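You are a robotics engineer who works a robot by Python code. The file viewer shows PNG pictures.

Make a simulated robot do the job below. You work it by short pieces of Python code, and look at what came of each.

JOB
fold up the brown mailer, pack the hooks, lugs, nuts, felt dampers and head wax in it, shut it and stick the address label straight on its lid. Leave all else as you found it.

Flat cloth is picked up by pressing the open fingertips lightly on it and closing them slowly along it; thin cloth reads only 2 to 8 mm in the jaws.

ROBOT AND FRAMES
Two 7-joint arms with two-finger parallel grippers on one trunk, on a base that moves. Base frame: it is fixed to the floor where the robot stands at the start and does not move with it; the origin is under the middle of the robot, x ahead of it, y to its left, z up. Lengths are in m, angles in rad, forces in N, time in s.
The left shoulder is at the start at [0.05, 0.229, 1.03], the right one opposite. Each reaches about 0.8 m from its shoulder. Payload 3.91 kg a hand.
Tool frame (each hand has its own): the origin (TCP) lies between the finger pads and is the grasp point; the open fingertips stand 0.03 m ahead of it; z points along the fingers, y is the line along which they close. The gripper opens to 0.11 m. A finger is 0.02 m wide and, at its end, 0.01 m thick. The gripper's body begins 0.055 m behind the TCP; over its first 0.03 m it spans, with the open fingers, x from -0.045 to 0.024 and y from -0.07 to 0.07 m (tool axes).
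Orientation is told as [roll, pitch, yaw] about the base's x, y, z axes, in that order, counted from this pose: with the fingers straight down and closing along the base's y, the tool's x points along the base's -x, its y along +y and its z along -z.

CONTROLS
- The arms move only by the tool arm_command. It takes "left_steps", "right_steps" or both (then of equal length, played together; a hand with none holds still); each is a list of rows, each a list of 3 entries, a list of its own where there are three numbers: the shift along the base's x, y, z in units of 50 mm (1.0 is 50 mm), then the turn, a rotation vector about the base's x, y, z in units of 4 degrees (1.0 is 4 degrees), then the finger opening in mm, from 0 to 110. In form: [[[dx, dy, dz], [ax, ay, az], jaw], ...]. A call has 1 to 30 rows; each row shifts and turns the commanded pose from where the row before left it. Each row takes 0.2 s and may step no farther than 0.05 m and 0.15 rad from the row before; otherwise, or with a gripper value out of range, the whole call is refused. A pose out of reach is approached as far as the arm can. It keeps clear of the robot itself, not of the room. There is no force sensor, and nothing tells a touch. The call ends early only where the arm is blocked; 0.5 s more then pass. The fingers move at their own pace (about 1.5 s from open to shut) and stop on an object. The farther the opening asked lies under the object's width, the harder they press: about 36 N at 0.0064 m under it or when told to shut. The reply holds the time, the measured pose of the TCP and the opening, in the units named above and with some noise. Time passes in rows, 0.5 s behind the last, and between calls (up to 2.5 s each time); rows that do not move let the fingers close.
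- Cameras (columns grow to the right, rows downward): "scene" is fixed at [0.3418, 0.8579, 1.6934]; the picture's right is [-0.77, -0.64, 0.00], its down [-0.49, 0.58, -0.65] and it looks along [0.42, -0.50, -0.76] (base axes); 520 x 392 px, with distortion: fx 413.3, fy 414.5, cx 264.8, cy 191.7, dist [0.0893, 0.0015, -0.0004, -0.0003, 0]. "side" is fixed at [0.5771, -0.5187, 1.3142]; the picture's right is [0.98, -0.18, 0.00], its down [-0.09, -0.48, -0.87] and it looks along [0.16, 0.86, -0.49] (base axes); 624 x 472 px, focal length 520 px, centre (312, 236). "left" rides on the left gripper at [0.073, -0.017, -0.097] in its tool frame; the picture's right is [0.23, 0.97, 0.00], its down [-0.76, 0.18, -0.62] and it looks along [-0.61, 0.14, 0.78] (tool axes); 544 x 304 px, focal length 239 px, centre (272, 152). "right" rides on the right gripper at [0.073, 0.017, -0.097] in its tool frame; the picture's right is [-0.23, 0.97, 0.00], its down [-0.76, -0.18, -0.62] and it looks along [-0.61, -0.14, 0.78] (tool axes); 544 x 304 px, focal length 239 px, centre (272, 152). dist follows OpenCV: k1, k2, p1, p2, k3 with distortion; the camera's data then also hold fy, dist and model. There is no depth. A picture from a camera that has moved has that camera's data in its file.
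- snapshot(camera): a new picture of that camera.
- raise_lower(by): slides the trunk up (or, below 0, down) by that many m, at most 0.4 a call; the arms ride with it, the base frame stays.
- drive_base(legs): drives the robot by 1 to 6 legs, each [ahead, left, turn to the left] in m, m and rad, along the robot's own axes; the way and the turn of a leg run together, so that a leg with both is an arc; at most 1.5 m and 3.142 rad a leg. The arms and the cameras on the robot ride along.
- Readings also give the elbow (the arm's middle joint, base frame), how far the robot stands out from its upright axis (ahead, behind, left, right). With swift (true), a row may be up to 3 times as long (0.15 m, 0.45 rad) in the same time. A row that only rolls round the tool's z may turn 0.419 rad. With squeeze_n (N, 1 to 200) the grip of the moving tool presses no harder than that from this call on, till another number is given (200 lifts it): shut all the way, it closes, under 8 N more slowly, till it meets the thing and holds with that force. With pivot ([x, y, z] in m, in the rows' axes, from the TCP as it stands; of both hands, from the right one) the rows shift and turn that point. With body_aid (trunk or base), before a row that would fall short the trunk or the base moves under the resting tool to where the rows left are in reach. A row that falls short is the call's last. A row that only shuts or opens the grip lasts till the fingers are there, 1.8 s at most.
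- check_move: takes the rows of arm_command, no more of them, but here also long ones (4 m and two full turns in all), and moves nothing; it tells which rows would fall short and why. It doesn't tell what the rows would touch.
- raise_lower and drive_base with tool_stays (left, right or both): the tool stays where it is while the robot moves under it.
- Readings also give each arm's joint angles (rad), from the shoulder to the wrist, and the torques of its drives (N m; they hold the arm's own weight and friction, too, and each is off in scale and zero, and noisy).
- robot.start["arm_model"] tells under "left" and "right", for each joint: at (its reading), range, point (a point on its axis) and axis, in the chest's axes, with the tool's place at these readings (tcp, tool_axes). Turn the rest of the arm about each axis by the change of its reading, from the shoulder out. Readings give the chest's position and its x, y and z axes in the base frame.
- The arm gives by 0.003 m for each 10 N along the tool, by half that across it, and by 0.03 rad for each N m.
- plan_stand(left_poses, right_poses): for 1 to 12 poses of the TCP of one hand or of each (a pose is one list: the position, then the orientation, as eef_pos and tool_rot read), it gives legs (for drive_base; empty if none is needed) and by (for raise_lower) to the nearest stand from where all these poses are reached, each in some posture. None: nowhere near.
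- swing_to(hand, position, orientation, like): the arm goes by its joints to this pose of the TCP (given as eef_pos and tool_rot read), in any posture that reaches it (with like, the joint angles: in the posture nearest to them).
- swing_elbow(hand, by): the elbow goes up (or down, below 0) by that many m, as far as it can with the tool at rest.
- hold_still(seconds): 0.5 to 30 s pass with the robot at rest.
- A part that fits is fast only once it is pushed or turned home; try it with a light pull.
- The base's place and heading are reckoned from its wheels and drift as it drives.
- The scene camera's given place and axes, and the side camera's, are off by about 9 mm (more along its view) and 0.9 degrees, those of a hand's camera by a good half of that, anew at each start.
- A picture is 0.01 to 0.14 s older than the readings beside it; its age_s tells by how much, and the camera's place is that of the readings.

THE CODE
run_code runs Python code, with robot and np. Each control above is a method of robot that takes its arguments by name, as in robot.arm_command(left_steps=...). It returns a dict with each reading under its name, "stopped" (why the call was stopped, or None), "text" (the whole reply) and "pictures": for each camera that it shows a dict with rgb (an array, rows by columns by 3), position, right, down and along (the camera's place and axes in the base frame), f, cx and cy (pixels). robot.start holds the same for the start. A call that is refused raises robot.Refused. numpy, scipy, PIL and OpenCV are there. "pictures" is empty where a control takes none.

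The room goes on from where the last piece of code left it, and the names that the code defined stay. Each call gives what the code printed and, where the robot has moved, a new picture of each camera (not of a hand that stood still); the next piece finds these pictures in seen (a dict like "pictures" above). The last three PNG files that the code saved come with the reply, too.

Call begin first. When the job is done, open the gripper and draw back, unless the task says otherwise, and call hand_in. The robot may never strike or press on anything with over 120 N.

Request:
begin()

```text
The code runs in /workdir/runs/start0.
time_s: 0.0
left_eef_pos: [0.3664, 0.2, 1.0301]
left_tool_rot: [-0.001, 0.0, 0.001]
left_finger_gap: 0.1101
left_joint angles: [1.82, 0.848, -1.211, 1.972, 1.965, -1.993, 1.241]
left_joint torques: [11.37, -0.42, 4.0, -1.86, 0.05, -0.03, 0.0]
left_elbow: [0.2588, 0.4492, 1.092]
right_eef_pos: [0.406, -0.0913, 0.9911]
right_tool_rot: [0.0, -0.001, 0.0]
right_finger_gap: 0.1099
right_joint angles: [1.613, 0.469, -1.127, 1.801, -1.417, 2.011, -1.768]
right_joint torques: [11.74, -0.43, 5.55, -1.0, 0.05, -0.01, -0.02]
right_elbow: [0.3338, -0.3534, 1.0481]
trunk travel left (down, up): [-0.25, 0.253]
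robot x, y, heading: [0.0018, -0.0002, -0.001]
stands out: [0.451, 0.295, 0.517, 0.42]
chest position: [0.0002, 0.0008, 1.0289]
chest axes: [[1.0, 0.0, 0.0], [0.0, 1.0, 0.0], [0.0, 0.0, 1.0]]
at 0 s; pictures: scene, right, left, side
```

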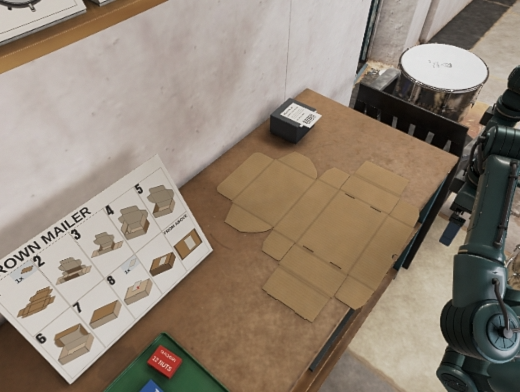

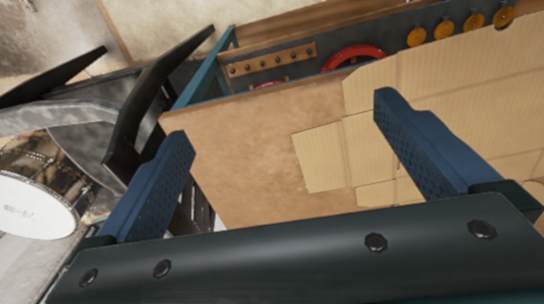

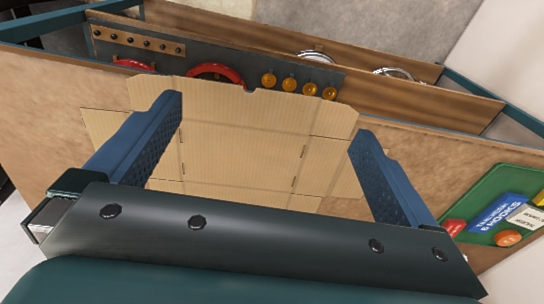

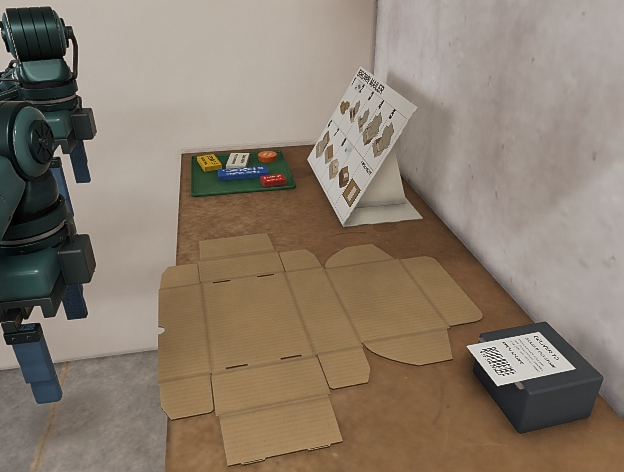

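```python
from PIL import Image
import cv2, json
print(robot.start.keys())
for k,v in robot.start.items():
    if k not in ('pictures','text'): print(k, v)
for c,p in robot.start['pictures'].items():
    print(c,{k:v for k,v in p.items() if k!='rgb'})
def up(p,name,s=2,box=None):
    im=p['rgb'] if isinstance(p,dict) else p
    if box: im=im[box[1]:box[3],box[0]:box[2]]
    im=cv2.resize(np.ascontiguousarray(im),None,fx=s,fy=s,interpolation=cv2.INTER_CUBIC)
    Image.fromarray(im).save(name)
P=robot.start['pictures']
up(P['scene'],'a.png',5,(0,140,230,392))
up(P['side'],'b.png',2.5)
up(P['scene'],'c.png',3)
```

```text
dict_keys(['stopped', 'text', 'time_s', 'left_eef_pos', 'left_tool_rot', 'left_finger_gap', 'left_joint angles', 'left_joint torques', 'left_elbow', 'right_eef_pos', 'right_tool_rot', 'right_finger_gap', 'right_joint angles', 'right_joint torques', 'right_elbow', 'trunk travel left (down, up)', 'robot x, y, heading', 'stands out', 'chest position', 'chest axes', 'pictures', 'arm_model'])
stopped None
time_s 0.0
left_eef_pos [0.3664, 0.2, 1.0301]
left_tool_rot [-0.001, 0.0, 0.001]
left_finger_gap 0.1101
left_joint angles [1.82, 0.848, -1.211, 1.972, 1.965, -1.993, 1.241]
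left_joint torques [11.37, -0.42, 4.0, -1.86, 0.05, -0.03, 0.0]
left_elbow [0.2588, 0.4492, 1.092]
right_eef_pos [0.406, -0.0913, 0.9911]
right_tool_rot [0.0, -0.001, 0.0]
right_finger_gap 0.1099
right_joint angles [1.613, 0.469, -1.127, 1.801, -1.417, 2.011, -1.768]
right_joint torques [11.74, -0.43, 5.55, -1.0, 0.05, -0.01, -0.02]
right_elbow [0.3338, -0.3534, 1.0481]
trunk travel left (down, up) [-0.25, 0.253]
robot x, y, heading [0.0018, -0.0002, -0.001]
stands out [0.451, 0.295, 0.517, 0.42]
chest position [0.0002, 0.0008, 1.0289]
chest axes [[1.0, 0.0, 0.0], [0.0, 1.0, 0.0], [0.0, 0.0, 1.0]]
arm_model {'left': {'at': [1.81985, 0.84806, -1.21126, 1.97205, 1.96559, -1.99264, 1.24075], 'range': [[-1.15192, 2.96706], [-0.40143, 2.56563], [-2.56563, 2.56563], [0.03491, 2.51327], [-2.86234, 2.86234], [-2.00713, 2.00713], [-3.00197, 3.00197]], 'point': [[0.05, 0.1646, 0.0], [0.05, 0.229, 0.0], [0.1096, 0.2988, 0.0152], [0.2606, 0.4491, 0.0608], [0.3055, 0.3753, 0.1071], [0.3659, 0.1992, 0.1907], [0.3659, 0.1992, 0.1357]], 'axis': [[0.0, -1.0, 0.0], [-0.2464, 0.0, 0.9692], [-0.641, -0.75, -0.163], [0.4864, -0.2327, -0.8422], [-0.2963, 0.8629, -0.4095], [-0.9458, -0.3247, 0.0001], [0.0001, 0.0001, 1.0]], 'slides': [False, False, False, False, False, False, False], 'tcp': [0.3659, 0.1992, 0.0007], 'tool_axes': [[-1.0, -0.0007, 0.0001], [-0.0007, 1.0, -0.0001], [-0.0001, -0.0001, -1.0]]}, 'right': {'at': [1.61268, 0.46967, -1.12766, 1.80101, -1.41773, 2.00992, -1.76767], 'range': [[-1.15192, 2.96706], [-0.40143, 2.56563], [-2.56563, 2.56563], [0.03491, 2.51327], [-2.86234, 2.86234], [-2.00713, 2.00713], [-3.00197, 3.00197]], 'point': [[0.05, -0.1646, 0.0], [0.05, -0.229, 0.0], [0.1329, -0.2711, 0.0035], [0.334, -0.3532, 0.0205], [0.3701, -0.2731, 0.064], [0.4062, -0.092, 0.1508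], [0.4062, -0.092, 0.0958]], 'axis': [[0.0, -1.0, 0.0], [0.0418, 0.0, -0.9991], [0.8909, -0.4526, 0.0373], [-0.2317, -0.3823, 0.8945], [0.177, 0.8876, 0.4252], [-0.9807, 0.1956, 0.0], [0.0, 0.0, -1.0]], 'slides': [False, False, False, False, False, False, False], 'tcp': [0.4062, -0.092, -0.0392], 'tool_axes': [[-1.0, 0.0, 0.0], [0.0, 1.0, 0.0], [0.0, 0.0, -1.0]]}}
scene {'position': array([0.3418, 0.8579, 1.6934]), 'right': array([-0.7661, -0.6427,  0.    ]), 'down': array([-0.4898,  0.5838, -0.6475]), 'along': array([ 0.4161, -0.496 , -0.7621]), 'f': 413.3, 'cx': 264.8, 'cy': 191.7, 'fy': 414.5, 'dist': array([ 0.0893,  0.0015, -0.0004, -0.0003,  0.    ]), 'model': 'radial', 'age_s': 0.056}
right {'position': array([ 0.3343, -0.0748,  1.0896]), 'right': array([ 2.284e-01,  9.735e-01, -4.000e-04]), 'down': array([ 0.7619, -0.1784,  0.6226]), 'along': array([ 0.6061, -0.1425, -0.7826]), 'f': 238.8, 'cx': 272.0, 'cy': 152.0, 'age_s': 0.03}
left {'position': array([0.2927, 0.1824, 1.1276]), 'right': array([-2.288e-01,  9.735e-01, -4.000e-04]), 'down': array([0.7622, 0.1794, 0.622 ]), 'along': array([ 0.6055,  0.142 , -0.783 ]), 'f': 238.8, 'cx': 272.0, 'cy': 152.0, 'age_s': 0.041}
side {'position': array([ 0.5771, -0.5187,  1.3142]), 'right': array([ 0.9837, -0.1798,  0.    ]), 'down': array([-0.0884, -0.4836, -0.8708]), 'along': array([ 0.1565,  0.8566, -0.4916]), 'f': 520.4, 'cx': 312.0, 'cy': 236.0, 'age_s': 0.053}
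at 0 s; pictures: a.png, b.png, c.png
```

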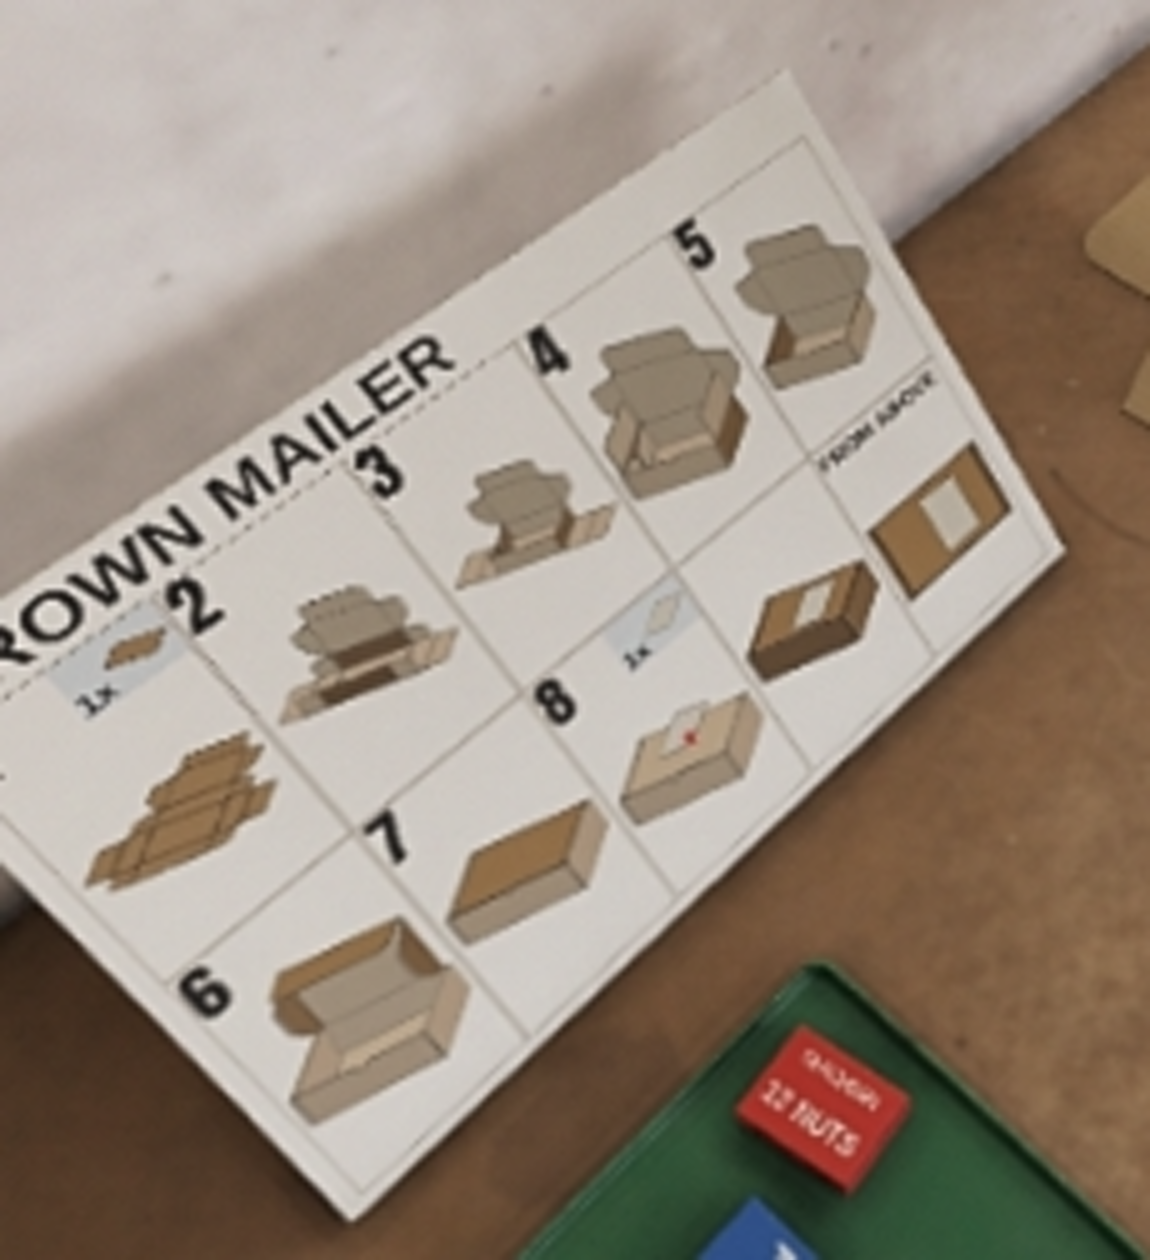

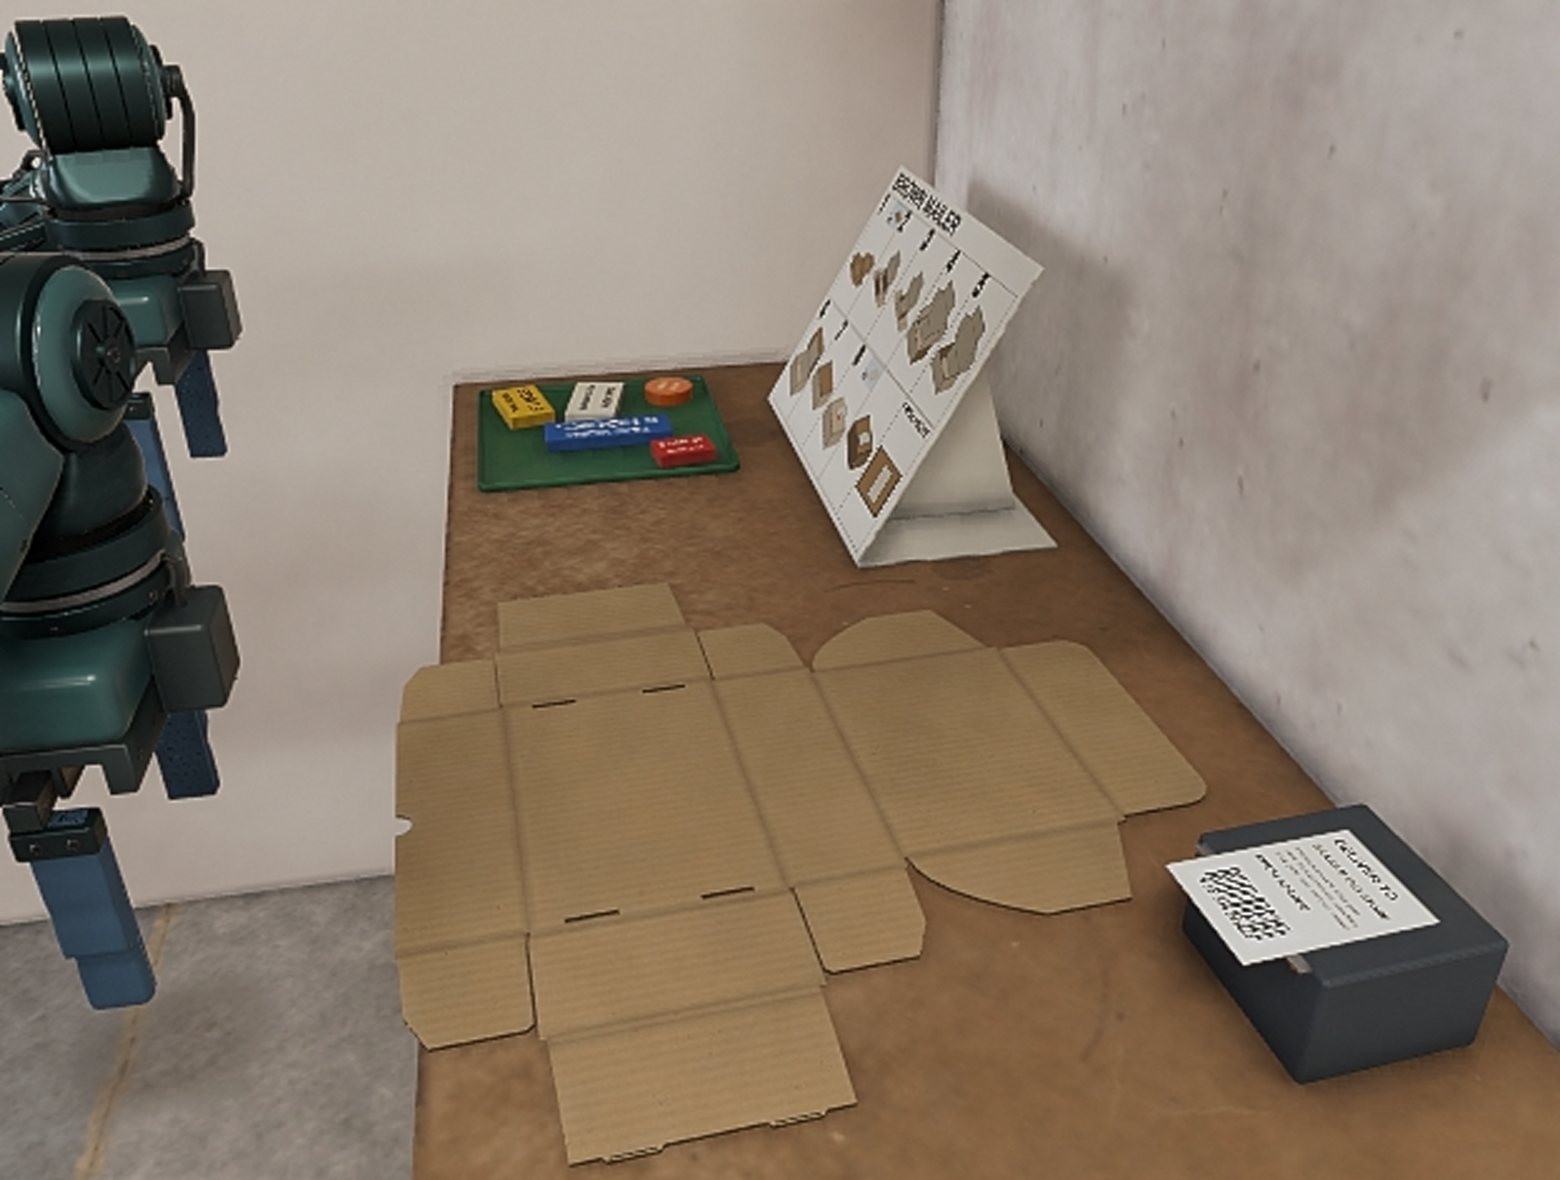

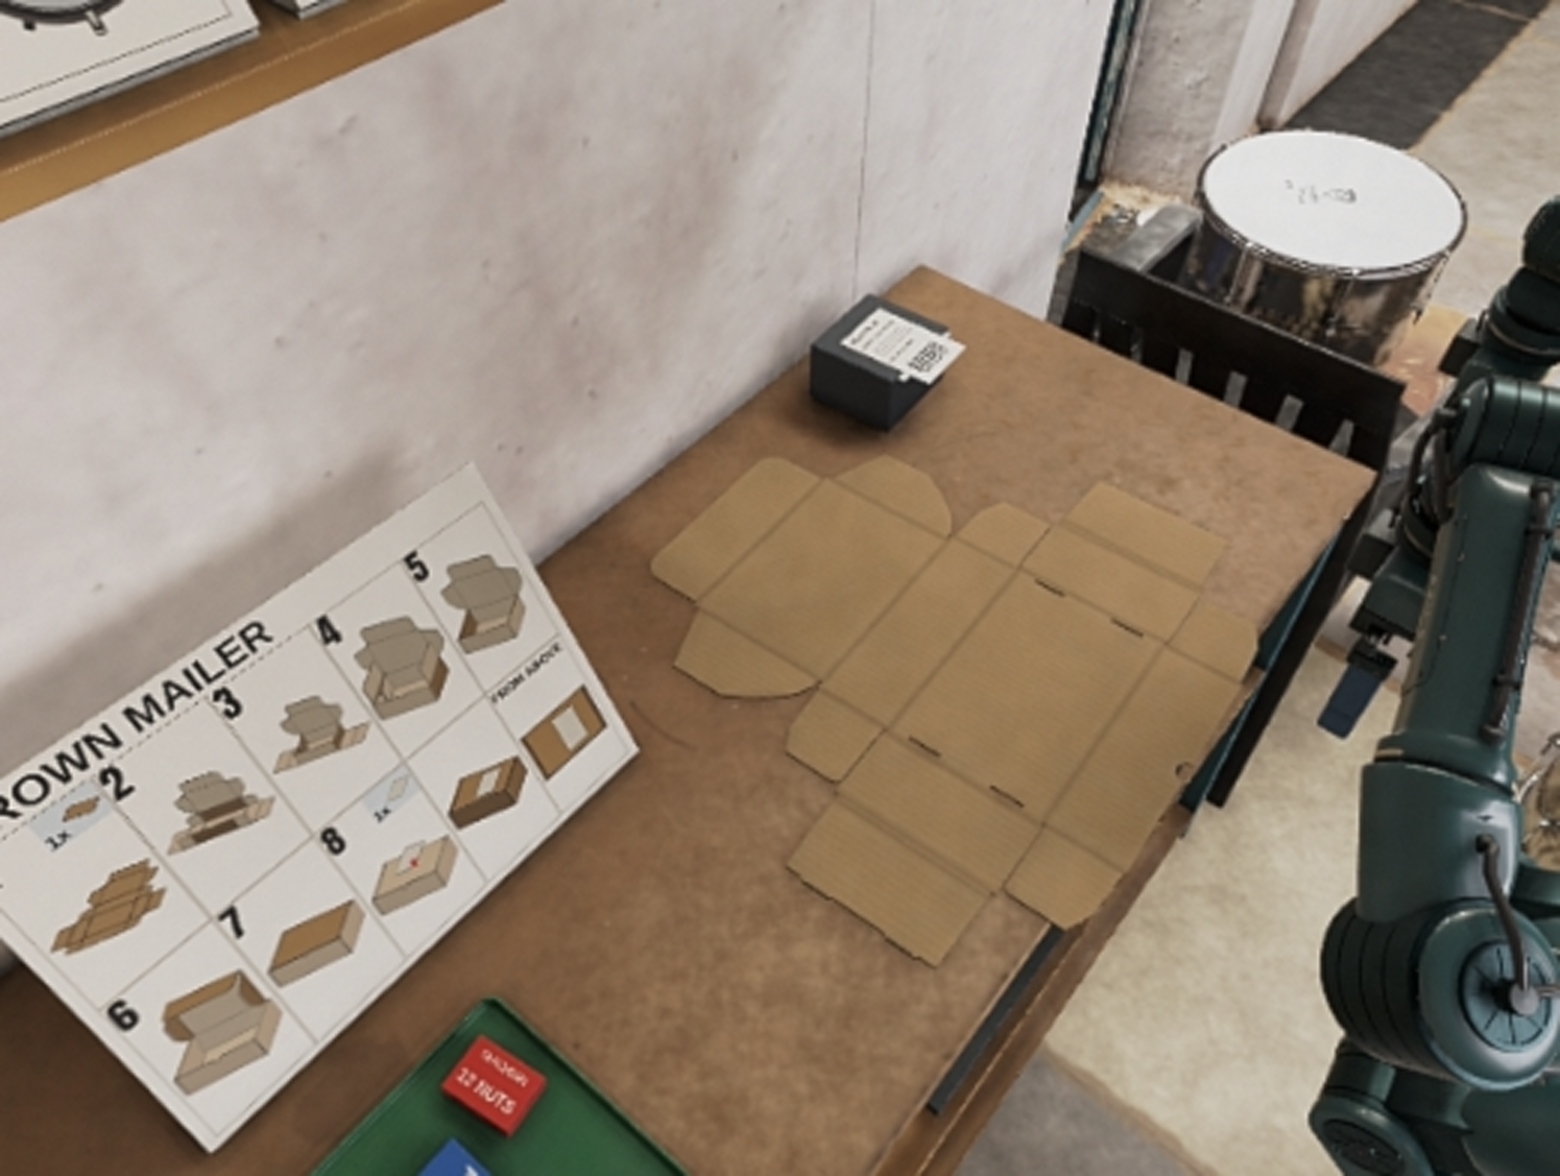

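```python
from scipy.spatial.transform import Rotation as Rot
def ray(p,u,v):
    fy=p.get('fy',p['f'])
    if 'dist' in p and p['dist'] is not None:
        K=np.array([[p['f'],0,p['cx']],[0,fy,p['cy']],[0,0,1]])
        x,y=cv2.undistortPoints(np.array([[[u,v]]],float),K,np.array(p['dist']))[0,0]
    else:
        x=(u-p['cx'])/p['f']; y=(v-p['cy'])/fy
    d=np.array(p['along'])+x*np.array(p['right'])+y*np.array(p['down'])
    return np.array(p['position']),d/np.linalg.norm(d)
def proj(p,X):
    X=np.atleast_2d(X)-np.array(p['position'])
    z=X@p['along']; x=X@p['right']/z; y=X@p['down']/z
    if 'dist' in p and p['dist'] is not None:
        k1,k2,p1,p2,k3=p['dist']; r2=x*x+y*y; s=1+k1*r2+k2*r2**2+k3*r2**3
        x,y=x*s+2*p1*x*y+p2*(r2+2*x*x), y*s+p1*(r2+2*y*y)+2*p2*x*y
    return np.stack([p['f']*x+p['cx'],p.get('fy',p['f'])*y+p['cy']],-1)
def tri(*obs):
    A=np.zeros((3,3));b=np.zeros(3);rs=[ray(*o) for o in obs]
    for o,d in rs:
        M=np.eye(3)-np.outer(d,d);A+=M;b+=M@o
    X=np.linalg.solve(A,b)
    return X,[float(np.linalg.norm(np.cross(X-o,d))) for o,d in rs]
def onz(p,u,v,z):
    o,d=ray(p,u,v); return o+d*(z-o[2])/d[2]
np.set_printoptions(precision=4,suppress=True,linewidth=150)
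pts={'FL':((503,708),(1044,826)),'BL':((712,680),(886,730)),'BR':((790,886),(1020,568)),'FR':((527,932),(1168,643)),
'LflapF':((498,603),(935,966)),'LflapB':((668,583),(787,866)),'RflapF':((568,1164),(1228,541)),'RflapB':((857,1104),(1098,482)),
'lidhingeL':((812,669),(818,686)),'lidhingeR':((907,858),(951,534)),'lidfrontL':((998,648),(697,603)),'lidfrontR':((1122,818),(828,478)),
'label1':((1168,863),(929,385)),'label2':((1243,964),(966,346)),'label3':((1440,922),(880,308)),'label4':((1348,829),(840,343)),'cardcorner':((860,567),(638,752))}
for k,(a,b) in pts.items():
    print(k,*tri((P['side'],a[0]/2.5,a[1]/2.5),(P['scene'],b[0]/3,b[1]/3)))
```

```text
FL [0.5164 0.3215 0.7507] [0.0004914808116182509, 0.0004914808116181935]
BL [0.6771 0.331  0.7506] [0.0010599411907663459, 0.0010599411907664727]
BR [0.6927 0.0908 0.7492] [0.002309505359838109, 0.0023095053598382095]
FR [0.5317 0.0805 0.7494] [0.00013999550554439583, 0.0001399955055441618]
LflapF [0.5137 0.4808 0.7531] [0.0012514502193124329, 0.0012514502193123162]
LflapB [0.6593 0.4905 0.752 ] [0.0012750328732402288, 0.0012750328732403777]
RflapF [ 0.5503 -0.0797  0.7428] [0.001169805070311747, 0.001169805070311743]
RflapB [ 0.6985 -0.0704  0.7415] [0.0018420800242042001, 0.0018420800242041507]
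lidhingeL [0.7563 0.3325 0.7499] [0.0024116247371449295, 0.0024116247371450965]
lidhingeR [0.7709 0.0996 0.7522] [0.0023600309792598697, 0.0023600309792599127]
lidfrontL [0.9099 0.3325 0.7516] [0.0033171823403204967, 0.003317182340320291]
lidfrontR [0.9224 0.1143 0.7491] [0.004452418347207941, 0.004452418347207998]
label1 [ 0.8862 -0.0075  0.8196] [0.0061528808770746225, 0.0061528808770743145]
label2 [ 0.892  -0.0849  0.8191] [0.00520384979553715, 0.005203849795537227]
label3 [ 1.0058 -0.0781  0.8203] [0.006927103734583959, 0.006927103734583704]
label4 [ 1.0008 -0.0003  0.8207] [0.005899308639759071, 0.0058993086397589045]
cardcorner [0.8334 0.4905 0.7505] [0.0022014679066871276, 0.002201467906687311]
at 0 s; pictures: none, as the robot has not moved
```

```python
R0=np.diag([-1.,1,-1])
def RPY(r=0,p=0,y=0): return Rot.from_euler('xyz',[r,p,y],degrees=True).as_matrix()@R0
def toRPY(R): return Rot.from_matrix(R@R0.T).as_euler('xyz')
def Raxes(z,y):
    z=np.array(z,float);z/=np.linalg.norm(z);y=np.array(y,float);y-=z*(y@z);y/=np.linalg.norm(y)
    return np.stack([np.cross(y,z),y,z],1)
last=dict(robot.start)
CMD={}
def meas(h,r=None):
    r=r or last
    return np.array(r[h+'_eef_pos']),Rot.from_euler('xyz',r[h+'_tool_rot']).as_matrix()@R0
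def sync(hs=('left','right')):
    for h in hs:
        p,R=meas(h); CMD[h]=[p,R,CMD[h][2] if h in CMD else 110.]
sync()
def upd(r):
    for k,v in r.items():
        if k!='pictures': last[k]=v
    return r
def status():
    for h in ('left','right'):
        p,R=meas(h)
        print(h,'pos',p,'rpy',np.degrees(toRPY(R)).round(1),'gap',last[h+'_finger_gap'],'err mm',((p-CMD[h][0])*1000).round(1),'q',np.array(last[h+'_joint angles']).round(2),'elb',last[h+'_elbow'])
    print('t',last['time_s'],'base',last['robot x, y, heading'],'chest',last['chest position'])
def path_rows(h,wps,step=0.03,ang=0.12):
    # wps: list of (pos,R,jaw); None keeps
    p,R,j=CMD[h]; out=[]
    for w in wps:
        p2=p if w[0] is None else np.array(w[0],float); R2=R if (len(w)<2 or w[1] is None) else w[1]; j2=j if (len(w)<3 or w[2] is None) else w[2]
        rv=Rot.from_matrix(R2@R.T).as_rotvec()
        n=int(max(1,np.ceil(np.linalg.norm(p2-p)/step-1e-6),np.ceil(np.linalg.norm(rv)/ang-1e-6)))
        for i in range(1,n+1):
            out.append((p+(p2-p)*i/n,Rot.from_rotvec(rv*i/n).as_matrix()@R,j2))
        p,R,j=p2,R2,j2
    return out
def to_steps(h,poses):
    p,R,j=CMD[h]; rows=[]
    for p2,R2,j2 in poses:
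        rv=Rot.from_matrix(R2@R.T).as_rotvec()
        rows.append([[float(x) for x in (p2-p)/0.05],[float(x) for x in np.degrees(rv)/4],float(j2)])
        p,R=p2,R2
    return rows
def play(L=None,Rr=None,**kw):
    n=max(len(L or []),len(Rr or []))
    seq={}
    if L: seq['left']=L+[L[-1]]*(n-len(L))
    if Rr: seq['right']=Rr+[Rr[-1]]*(n-len(Rr))
    for i in range(0,n,30):
        args={h+'_steps':to_steps(h,s[i:i+30]) for h,s in seq.items()}
        r=upd(robot.arm_command(**args,**kw))
        for h,s in seq.items(): CMD[h]=list(s[min(i+29,n-1)])
        if r['stopped']:
            print('STOPPED',r['stopped']); sync(list(seq)); return False
    return True
def go(left=None,right=None,step=0.03,ang=0.12,**kw):
    f=lambda w: [w] if isinstance(w,tuple) else w
    return play(path_rows('left',f(left),step,ang) if left else None,path_rows('right',f(right),step,ang) if right else None,**kw)
def check(left=None,right=None):
    args={}
    for h,w in (('left',left),('right',right)):
        if w:
            w=[w] if isinstance(w,tuple) else w
            args[h+'_steps']=to_steps(h,path_rows(h,w,10,10))
    print(robot.check_move(**args)['text'])
def snap(c):
    r=robot.snapshot(camera=c); upd(r); return r['pictures'][c]
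check(left=([0.25,0.25,1.0],RPY()))
check(right=([0.25,-0.25,1.0],RPY()))
print(robot.plan_stand(left_poses=[[0.6,0.2,0.78,0,0,0],[0.6,0.5,0.78,0,0,0],[0.8,0.35,0.78,0,0,0]],right_poses=[[0.6,0.2,0.78,0,0,0],[0.6,-0.1,0.78,0,0,0],[0.8,0.05,0.78,0,0,0]])['text'])
```

```text
every row is in reach
every row is in reach
legs: None
by: None
at 0 s; pictures: scene, side
```

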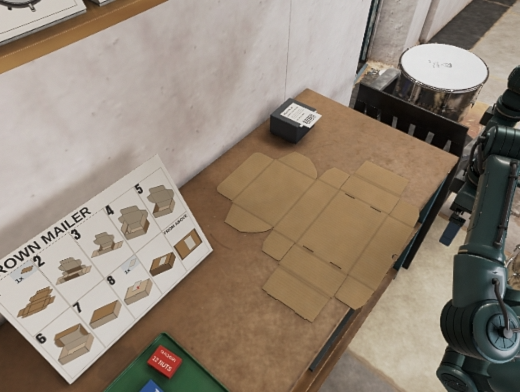

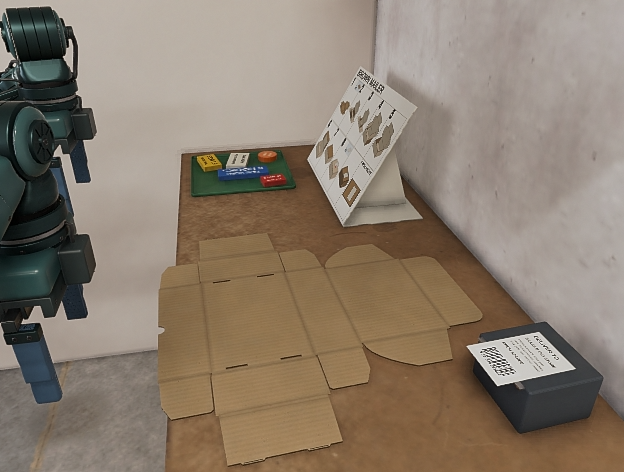

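```python
AM=robot.start['arm_model']
from scipy.optimize import least_squares
def _rot(a,t):
    K=np.array([[0,-a[2],a[1]],[a[2],0,-a[0]],[-a[1],a[0],0]]); return np.eye(3)+np.sin(t)*K+(1-np.cos(t))*K@K
for h in AM:
    AM[h]['_ax']=[np.array(a)/np.linalg.norm(a) for a in AM[h]['axis']]
def fk(h,q,chest=None):
    m=AM[h]; R=np.eye(3); t=np.zeros(3); J=[];A=[]
    for i in range(7):
        pt=np.array(m['point'][i]); J.append(R@pt+t); A.append(R@m['_ax'][i])
        Ri=_rot(m['_ax'][i],q[i]-m['at'][i]); t=t+R@(pt-Ri@pt); R=R@Ri
    p=R@np.array(m['tcp'])+t; Rt=R@np.array(m['tool_axes']).T
    if chest is None: c=np.array(last['chest position']); C=np.array(last['chest axes']).T
    else: c=np.array(chest); C=np.eye(3)
    return C@p+c,C@Rt,np.array(J)@C.T+c,np.array(A)@C.T
def ik(h,p,R,q0=None,chest=None,n=6,seed=0):
    m=AM[h]; lo,hi=np.array(m['range']).T; rng=np.random.default_rng(seed); best=None
    for k in range(n):
        q=np.clip(np.array(q0 if q0 is not None else last[h+'_joint angles']),lo+.01,hi-.01) if k==0 else rng.uniform(lo+.05,hi-.05)
        def f(q):
            a,b,_,_=fk(h,q,chest); return np.r_[a-p,0.2*Rot.from_matrix(b@R.T).as_rotvec()]
        s=least_squares(f,q,bounds=(lo,hi),max_nfev=60)
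        e=np.linalg.norm(s.fun)
        if best is None or e<best[0]: best=(e,s.x)
        if e<1e-4: break
    return best
print(fk('left',last['left_joint angles'])[:3])
go(left=([0.22,0.28,1.0],RPY()),right=([0.22,-0.28,1.0],RPY()))
status(); print(last['stands out'])
```

```text
(array([0.3662, 0.2001, 1.0297]), array([[-1.    , -0.0011,  0.0006],
       [-0.0011,  1.    ,  0.0002],
       [-0.0006,  0.0002, -1.    ]]), array([[0.0502, 0.1654, 1.0289],
       [0.0502, 0.2298, 1.0289],
       [0.1098, 0.2996, 1.0441],
       [0.2608, 0.4499, 1.0897],
       [0.3057, 0.3761, 1.1361],
       [0.366 , 0.2   , 1.2197],
       [0.3661, 0.2   , 1.1647]]))
left pos [0.2192 0.2778 1.0022] rpy [-0.1  0.   0.1] gap 0.1101 err mm [-0.8 -2.2  2.2] q [ 2.05  1.4  -1.28  2.47  2.26 -1.95  1.23] elb [0.1121, 0.5328, 1.0672]
right pos [ 0.2186 -0.2829  0.9991] rpy [ 0.1 -0.1  0.1] gap 0.1099 err mm [-1.4 -2.9 -0.9] q [ 1.94  1.41 -1.17  2.47 -0.89  1.97 -1.93] elb [0.1114, -0.5328, 1.0652]
t 2.3 base [0.0018, -0.0002, -0.001] chest [0.0003, 0.0009, 1.0293]
[0.295, 0.295, 0.593, 0.595]
at 2 s; pictures: scene, right, left, side
```

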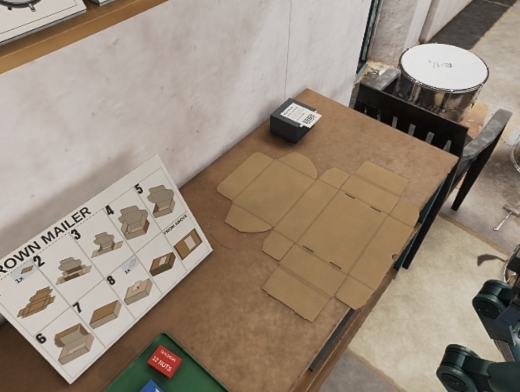

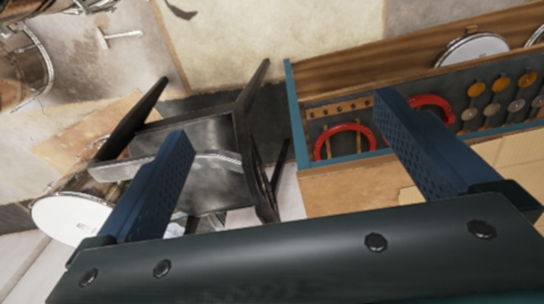

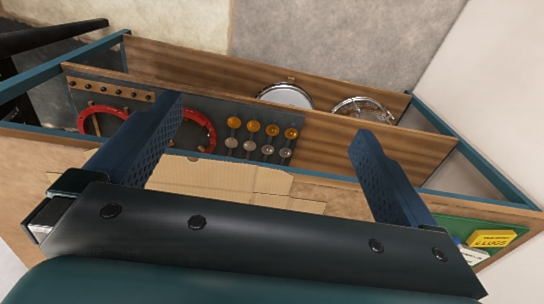

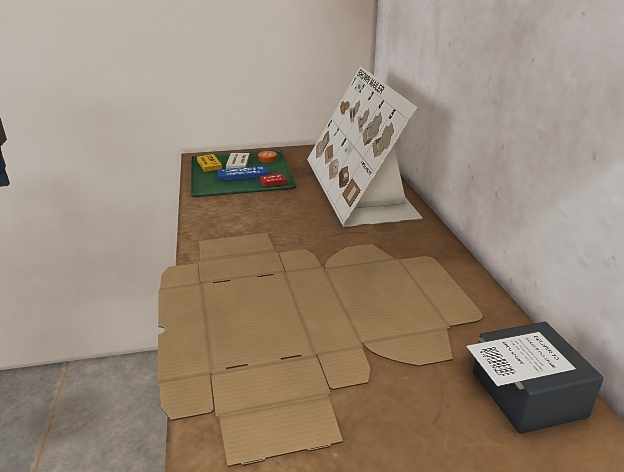

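```python
S=seen
Z=0.749
for n,(u,v) in {'edge far':(455/2.5,384/2.5),'edge mid':(442/2.5,650/2.5),'edge near':(413/2.5,1175/2.5),'tray1':(479/2.5,490/2.5),'tray2':(738/2.5,470/2.5),'tray3':(705/2.5,377/2.5),'wall1':(1010/2.5,450/2.5),'wall2':(1555/2.5,1040/2.5)}.items(): print(n,onz(S['side'],u,v,Z))
print('corner',onz(S['scene'],1378/3,470/3,Z),onz(S['scene'],922/3,265/3,Z))
up(S['left'],'a.png',3); up(P['left'],'b.png',3)
print(onz(S['right'],298,172,Z),onz(S['left'],540,215,Z),onz(P['right'],159,116,Z))
```

```text
edge far [0.4569 1.0442 0.749 ]
edge mid [0.4675 0.4177 0.749 ]
edge near [ 0.4742 -0.0772  0.749 ]
tray1 [0.4915 0.7262 0.749 ]
tray2 [0.7597 0.7278 0.749 ]
tray3 [0.7621 1.0134 0.749 ]
wall1 [1.0599 0.7269 0.749 ]
wall2 [ 1.0846 -0.1036  0.749 ]
corner [ 0.479  -0.2633  0.749 ] [ 1.0624 -0.2507  0.749 ]
[ 0.4777 -0.2894  0.749 ] [0.4604 0.9902 0.749 ] [ 0.4832 -0.2988  0.749 ]
at 2 s; pictures: a.png, b.png
```

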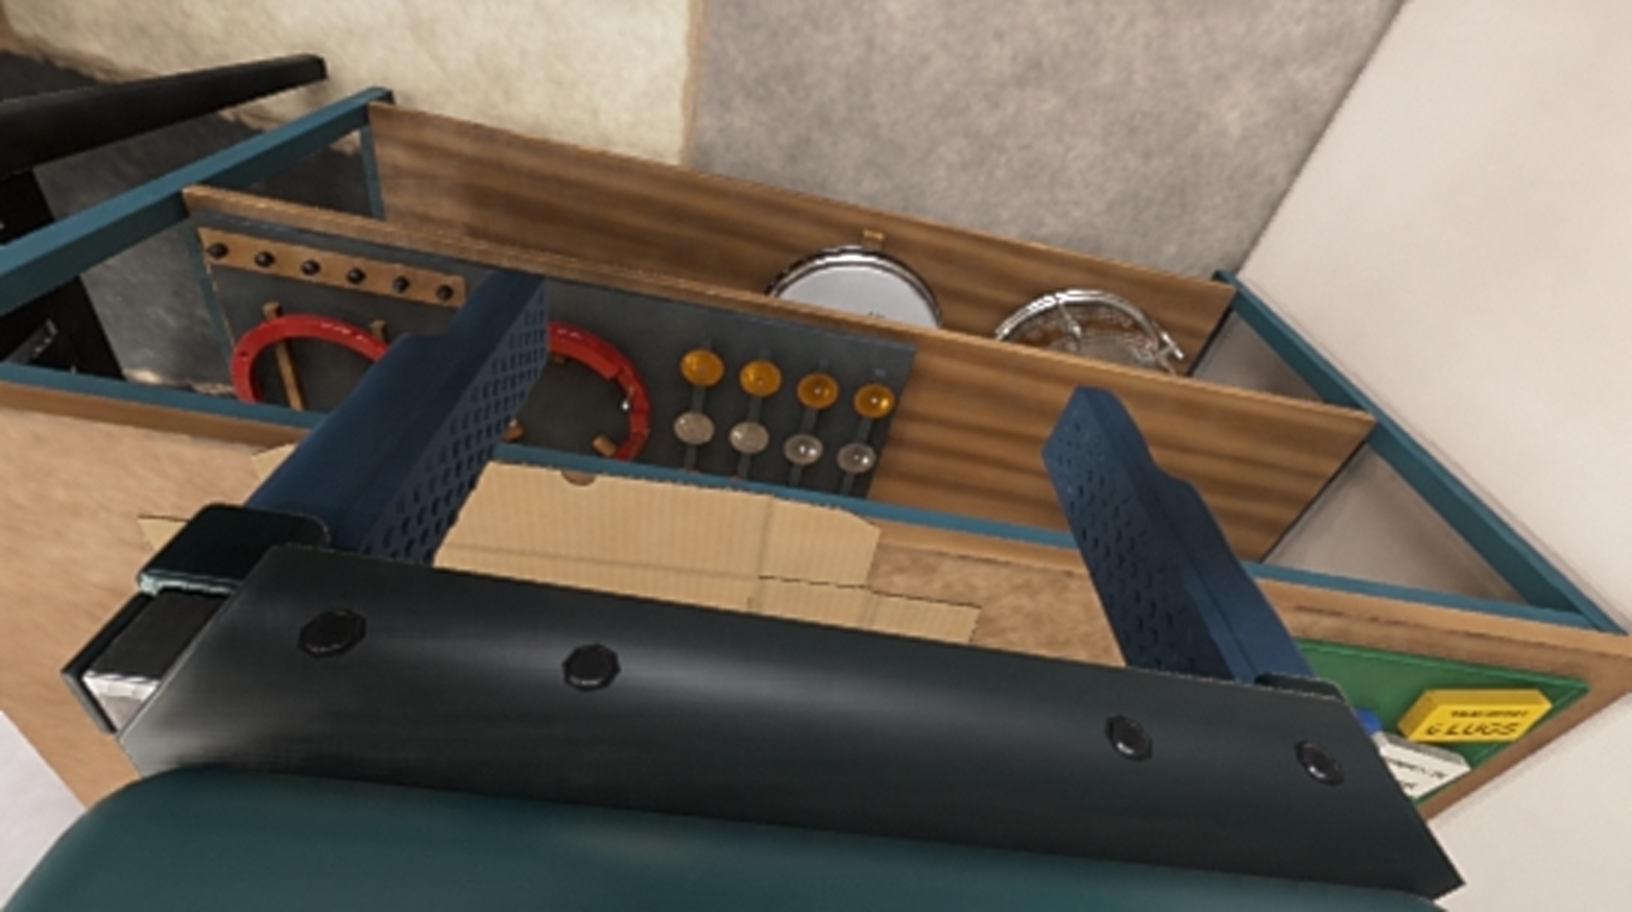

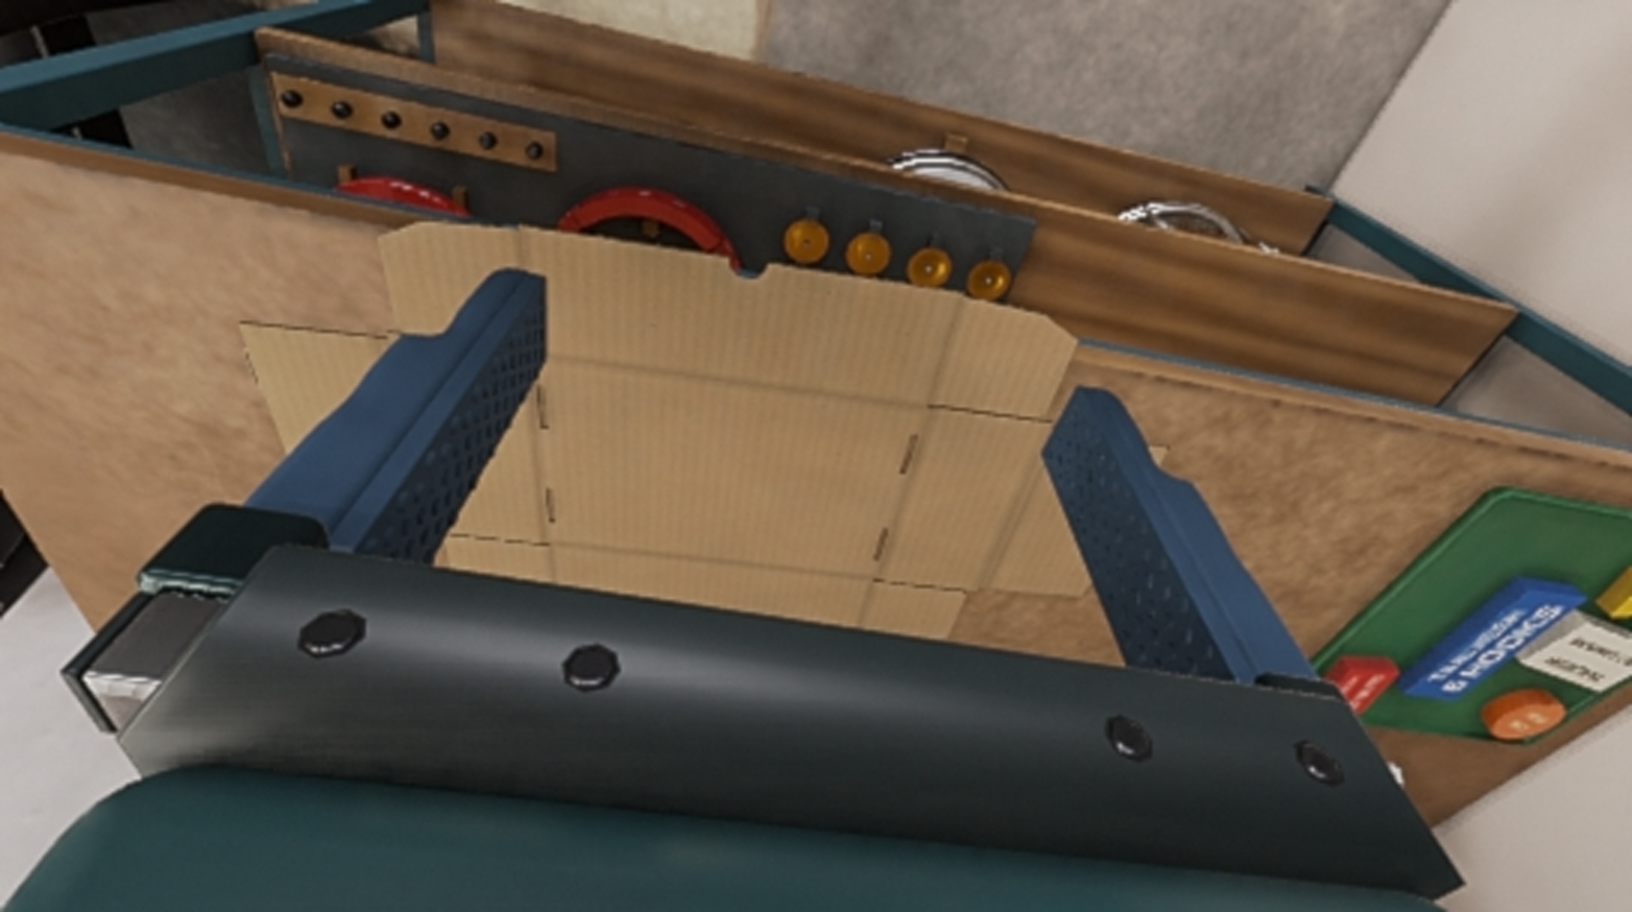

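```python
print(tri((S['left'],183/3,188/3),(P['left'],255/3,30/3)))
print(tri((S['left'],1372/3,418/3),(P['left'],1518/3,312/3)))
print(tri((S['left'],1232/3,288/3),(P['left'],1332/3,203/3)))
print(onz(S['left'],392/3,92/3,0),onz(S['left'],1218/3,273/3,0),onz(S['right'],285,60,0))
go(left=([0.32,0.2,1.05],RPY()),right=([0.32,-0.2,1.05],RPY()))
r=upd(robot.drive_base(legs=[[0.0,0.2,0.0],[0.11,0,0]])); print(r['stopped']); sync(); status(); print(last['stands out'])
```

```text
(array([ 0.4934, -0.2583,  0.4293]), [0.0002157673209577532, 0.00021576732095769034])
(array([0.4665, 0.9906, 0.4329]), [0.001599311942846651, 0.0015993119428463706])
(array([0.4694, 0.9865, 0.091 ]), [0.0015822379520881976, 0.0015822379520880488])
[ 0.503  -0.2651  0.    ] [0.4793 1.0123 0.    ] [ 0.497  -0.2851  0.    ]
None
left pos [0.4267 0.3982 1.0495] rpy [0.  0.1 0.2] gap 0.1101 err mm [0. 0. 0.] q [ 2.11  0.92 -1.43  2.08  2.16 -1.88  1.28] elb [0.3311, 0.6628, 1.1381]
right pos [ 0.4275 -0.0019  1.0503] rpy [-0.1  0.   0.1] gap 0.1099 err mm [0. 0. 0.] q [ 2.08  0.93 -1.39  2.08 -0.99  1.91 -1.86] elb [0.3323, -0.2677, 1.1292]
t 7.2 base [0.1085, 0.1968, 0.003] chest [0.1074, 0.1986, 1.0295]
[0.365, 0.295, 0.526, 0.528]
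at 7 s; pictures: scene, right, left, side
```

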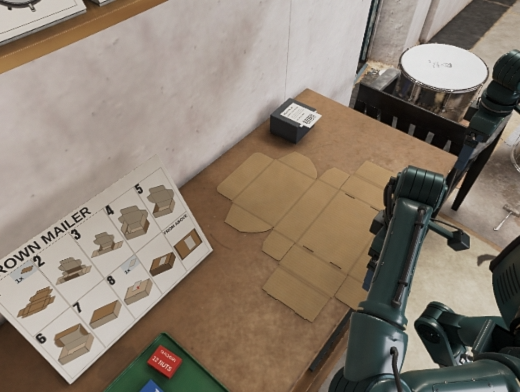

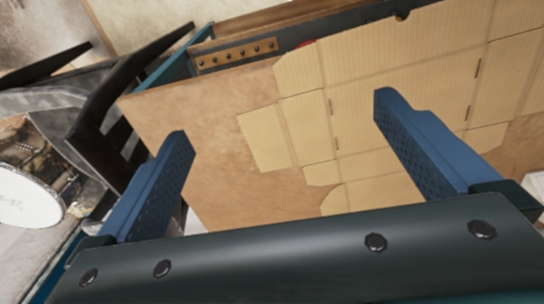

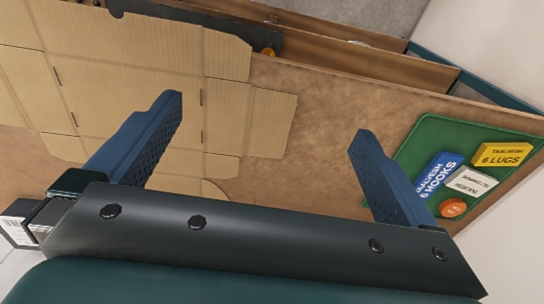

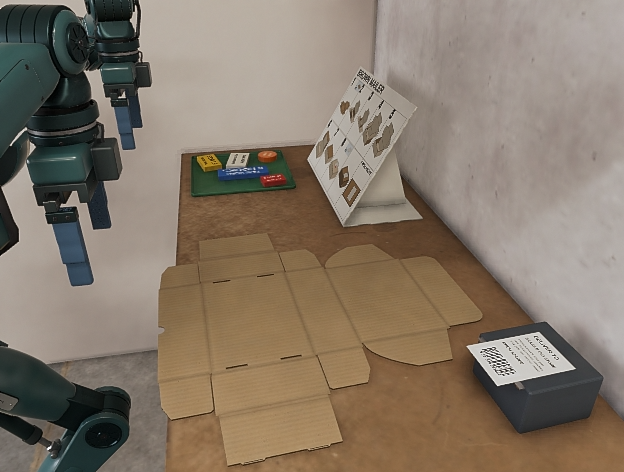

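```python
check(left=([0.70,0.62,0.97],RPY(0,-35,0)))
go(left=([0.70,0.62,0.97],RPY(0,-35,0)))
status()
p=snap('left'); up(Image.fromarray(p['rgb']).rotate(180).__array__(),'a.png',3)
```

```text
every row is in reach
left pos [0.6986 0.6203 0.9717] rpy [ -0.2 -35.    0. ] gap 0.1101 err mm [-1.4  0.3  1.7] q [ 1.81  1.12 -1.57  1.45  1.45 -1.21  0.35] elb [0.3056, 0.7009, 1.0591]
right pos [ 0.4278 -0.0021  1.0503] rpy [-0.1  0.   0.1] gap 0.1099 err mm [ 0.3 -0.2  0. ] q [ 2.09  0.92 -1.38  2.07 -0.98  1.92 -1.86] elb [0.3345, -0.2635, 1.1265]
t 10.9 base [0.109, 0.1968, 0.003] chest [0.1073, 0.1981, 1.0259]
Traceback (most recent call last):
  File "code7", line 5, in <module>
    p=snap('left'); up(Image.fromarray(p['rgb']).rotate(180).__array__(),'a.png',3)
                       ^^^^^^^^^^^^^^^^^^^^^^^^^^^^^^^^^^^^^^^^^^^^^^^
AttributeError: 'Image' object has no attribute '__array__'
at 11 s; pictures: scene, left, side
```

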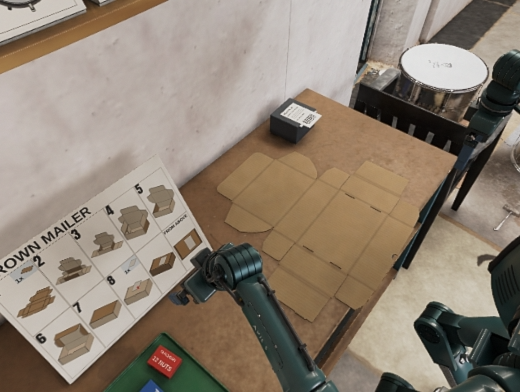

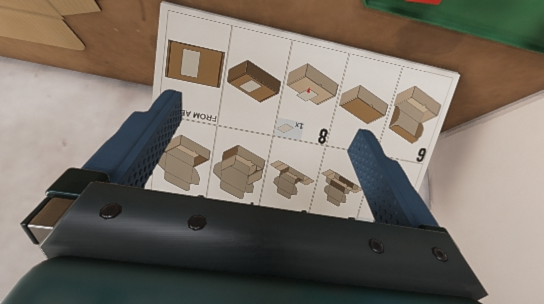

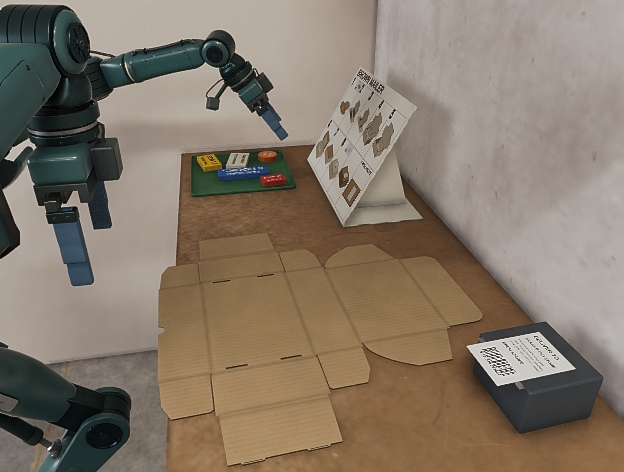

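```python
up(p['rgb'][0:220,140:470][::-1,::-1],'a.png',4)
go(left=([0.82,0.60,0.975],RPY(0,-45,0)))
status()
p=snap('left'); up(p['rgb'][0:220,100:470][::-1,::-1],'b.png',4)
```

```text
left pos [0.8176 0.6002 0.976 ] rpy [ -0.2 -45.1  -0.1] gap 0.1101 err mm [-2.4  0.2  1. ] q [ 1.7   0.78 -1.52  0.96  1.42 -0.97  0.2 ] elb [0.3865, 0.6332, 1.0589]
right pos [ 0.4277 -0.0019  1.0503] rpy [-0.1  0.   0.1] gap 0.1099 err mm [0.2 0.  0. ] q [ 2.08  0.93 -1.39  2.08 -0.99  1.91 -1.86] elb [0.3373, -0.2651, 1.1318]
t 12.4 base [0.109, 0.1968, 0.003] chest [0.1091, 0.1993, 1.0279]
at 12 s; pictures: scene, left, side, a.png, b.png
```

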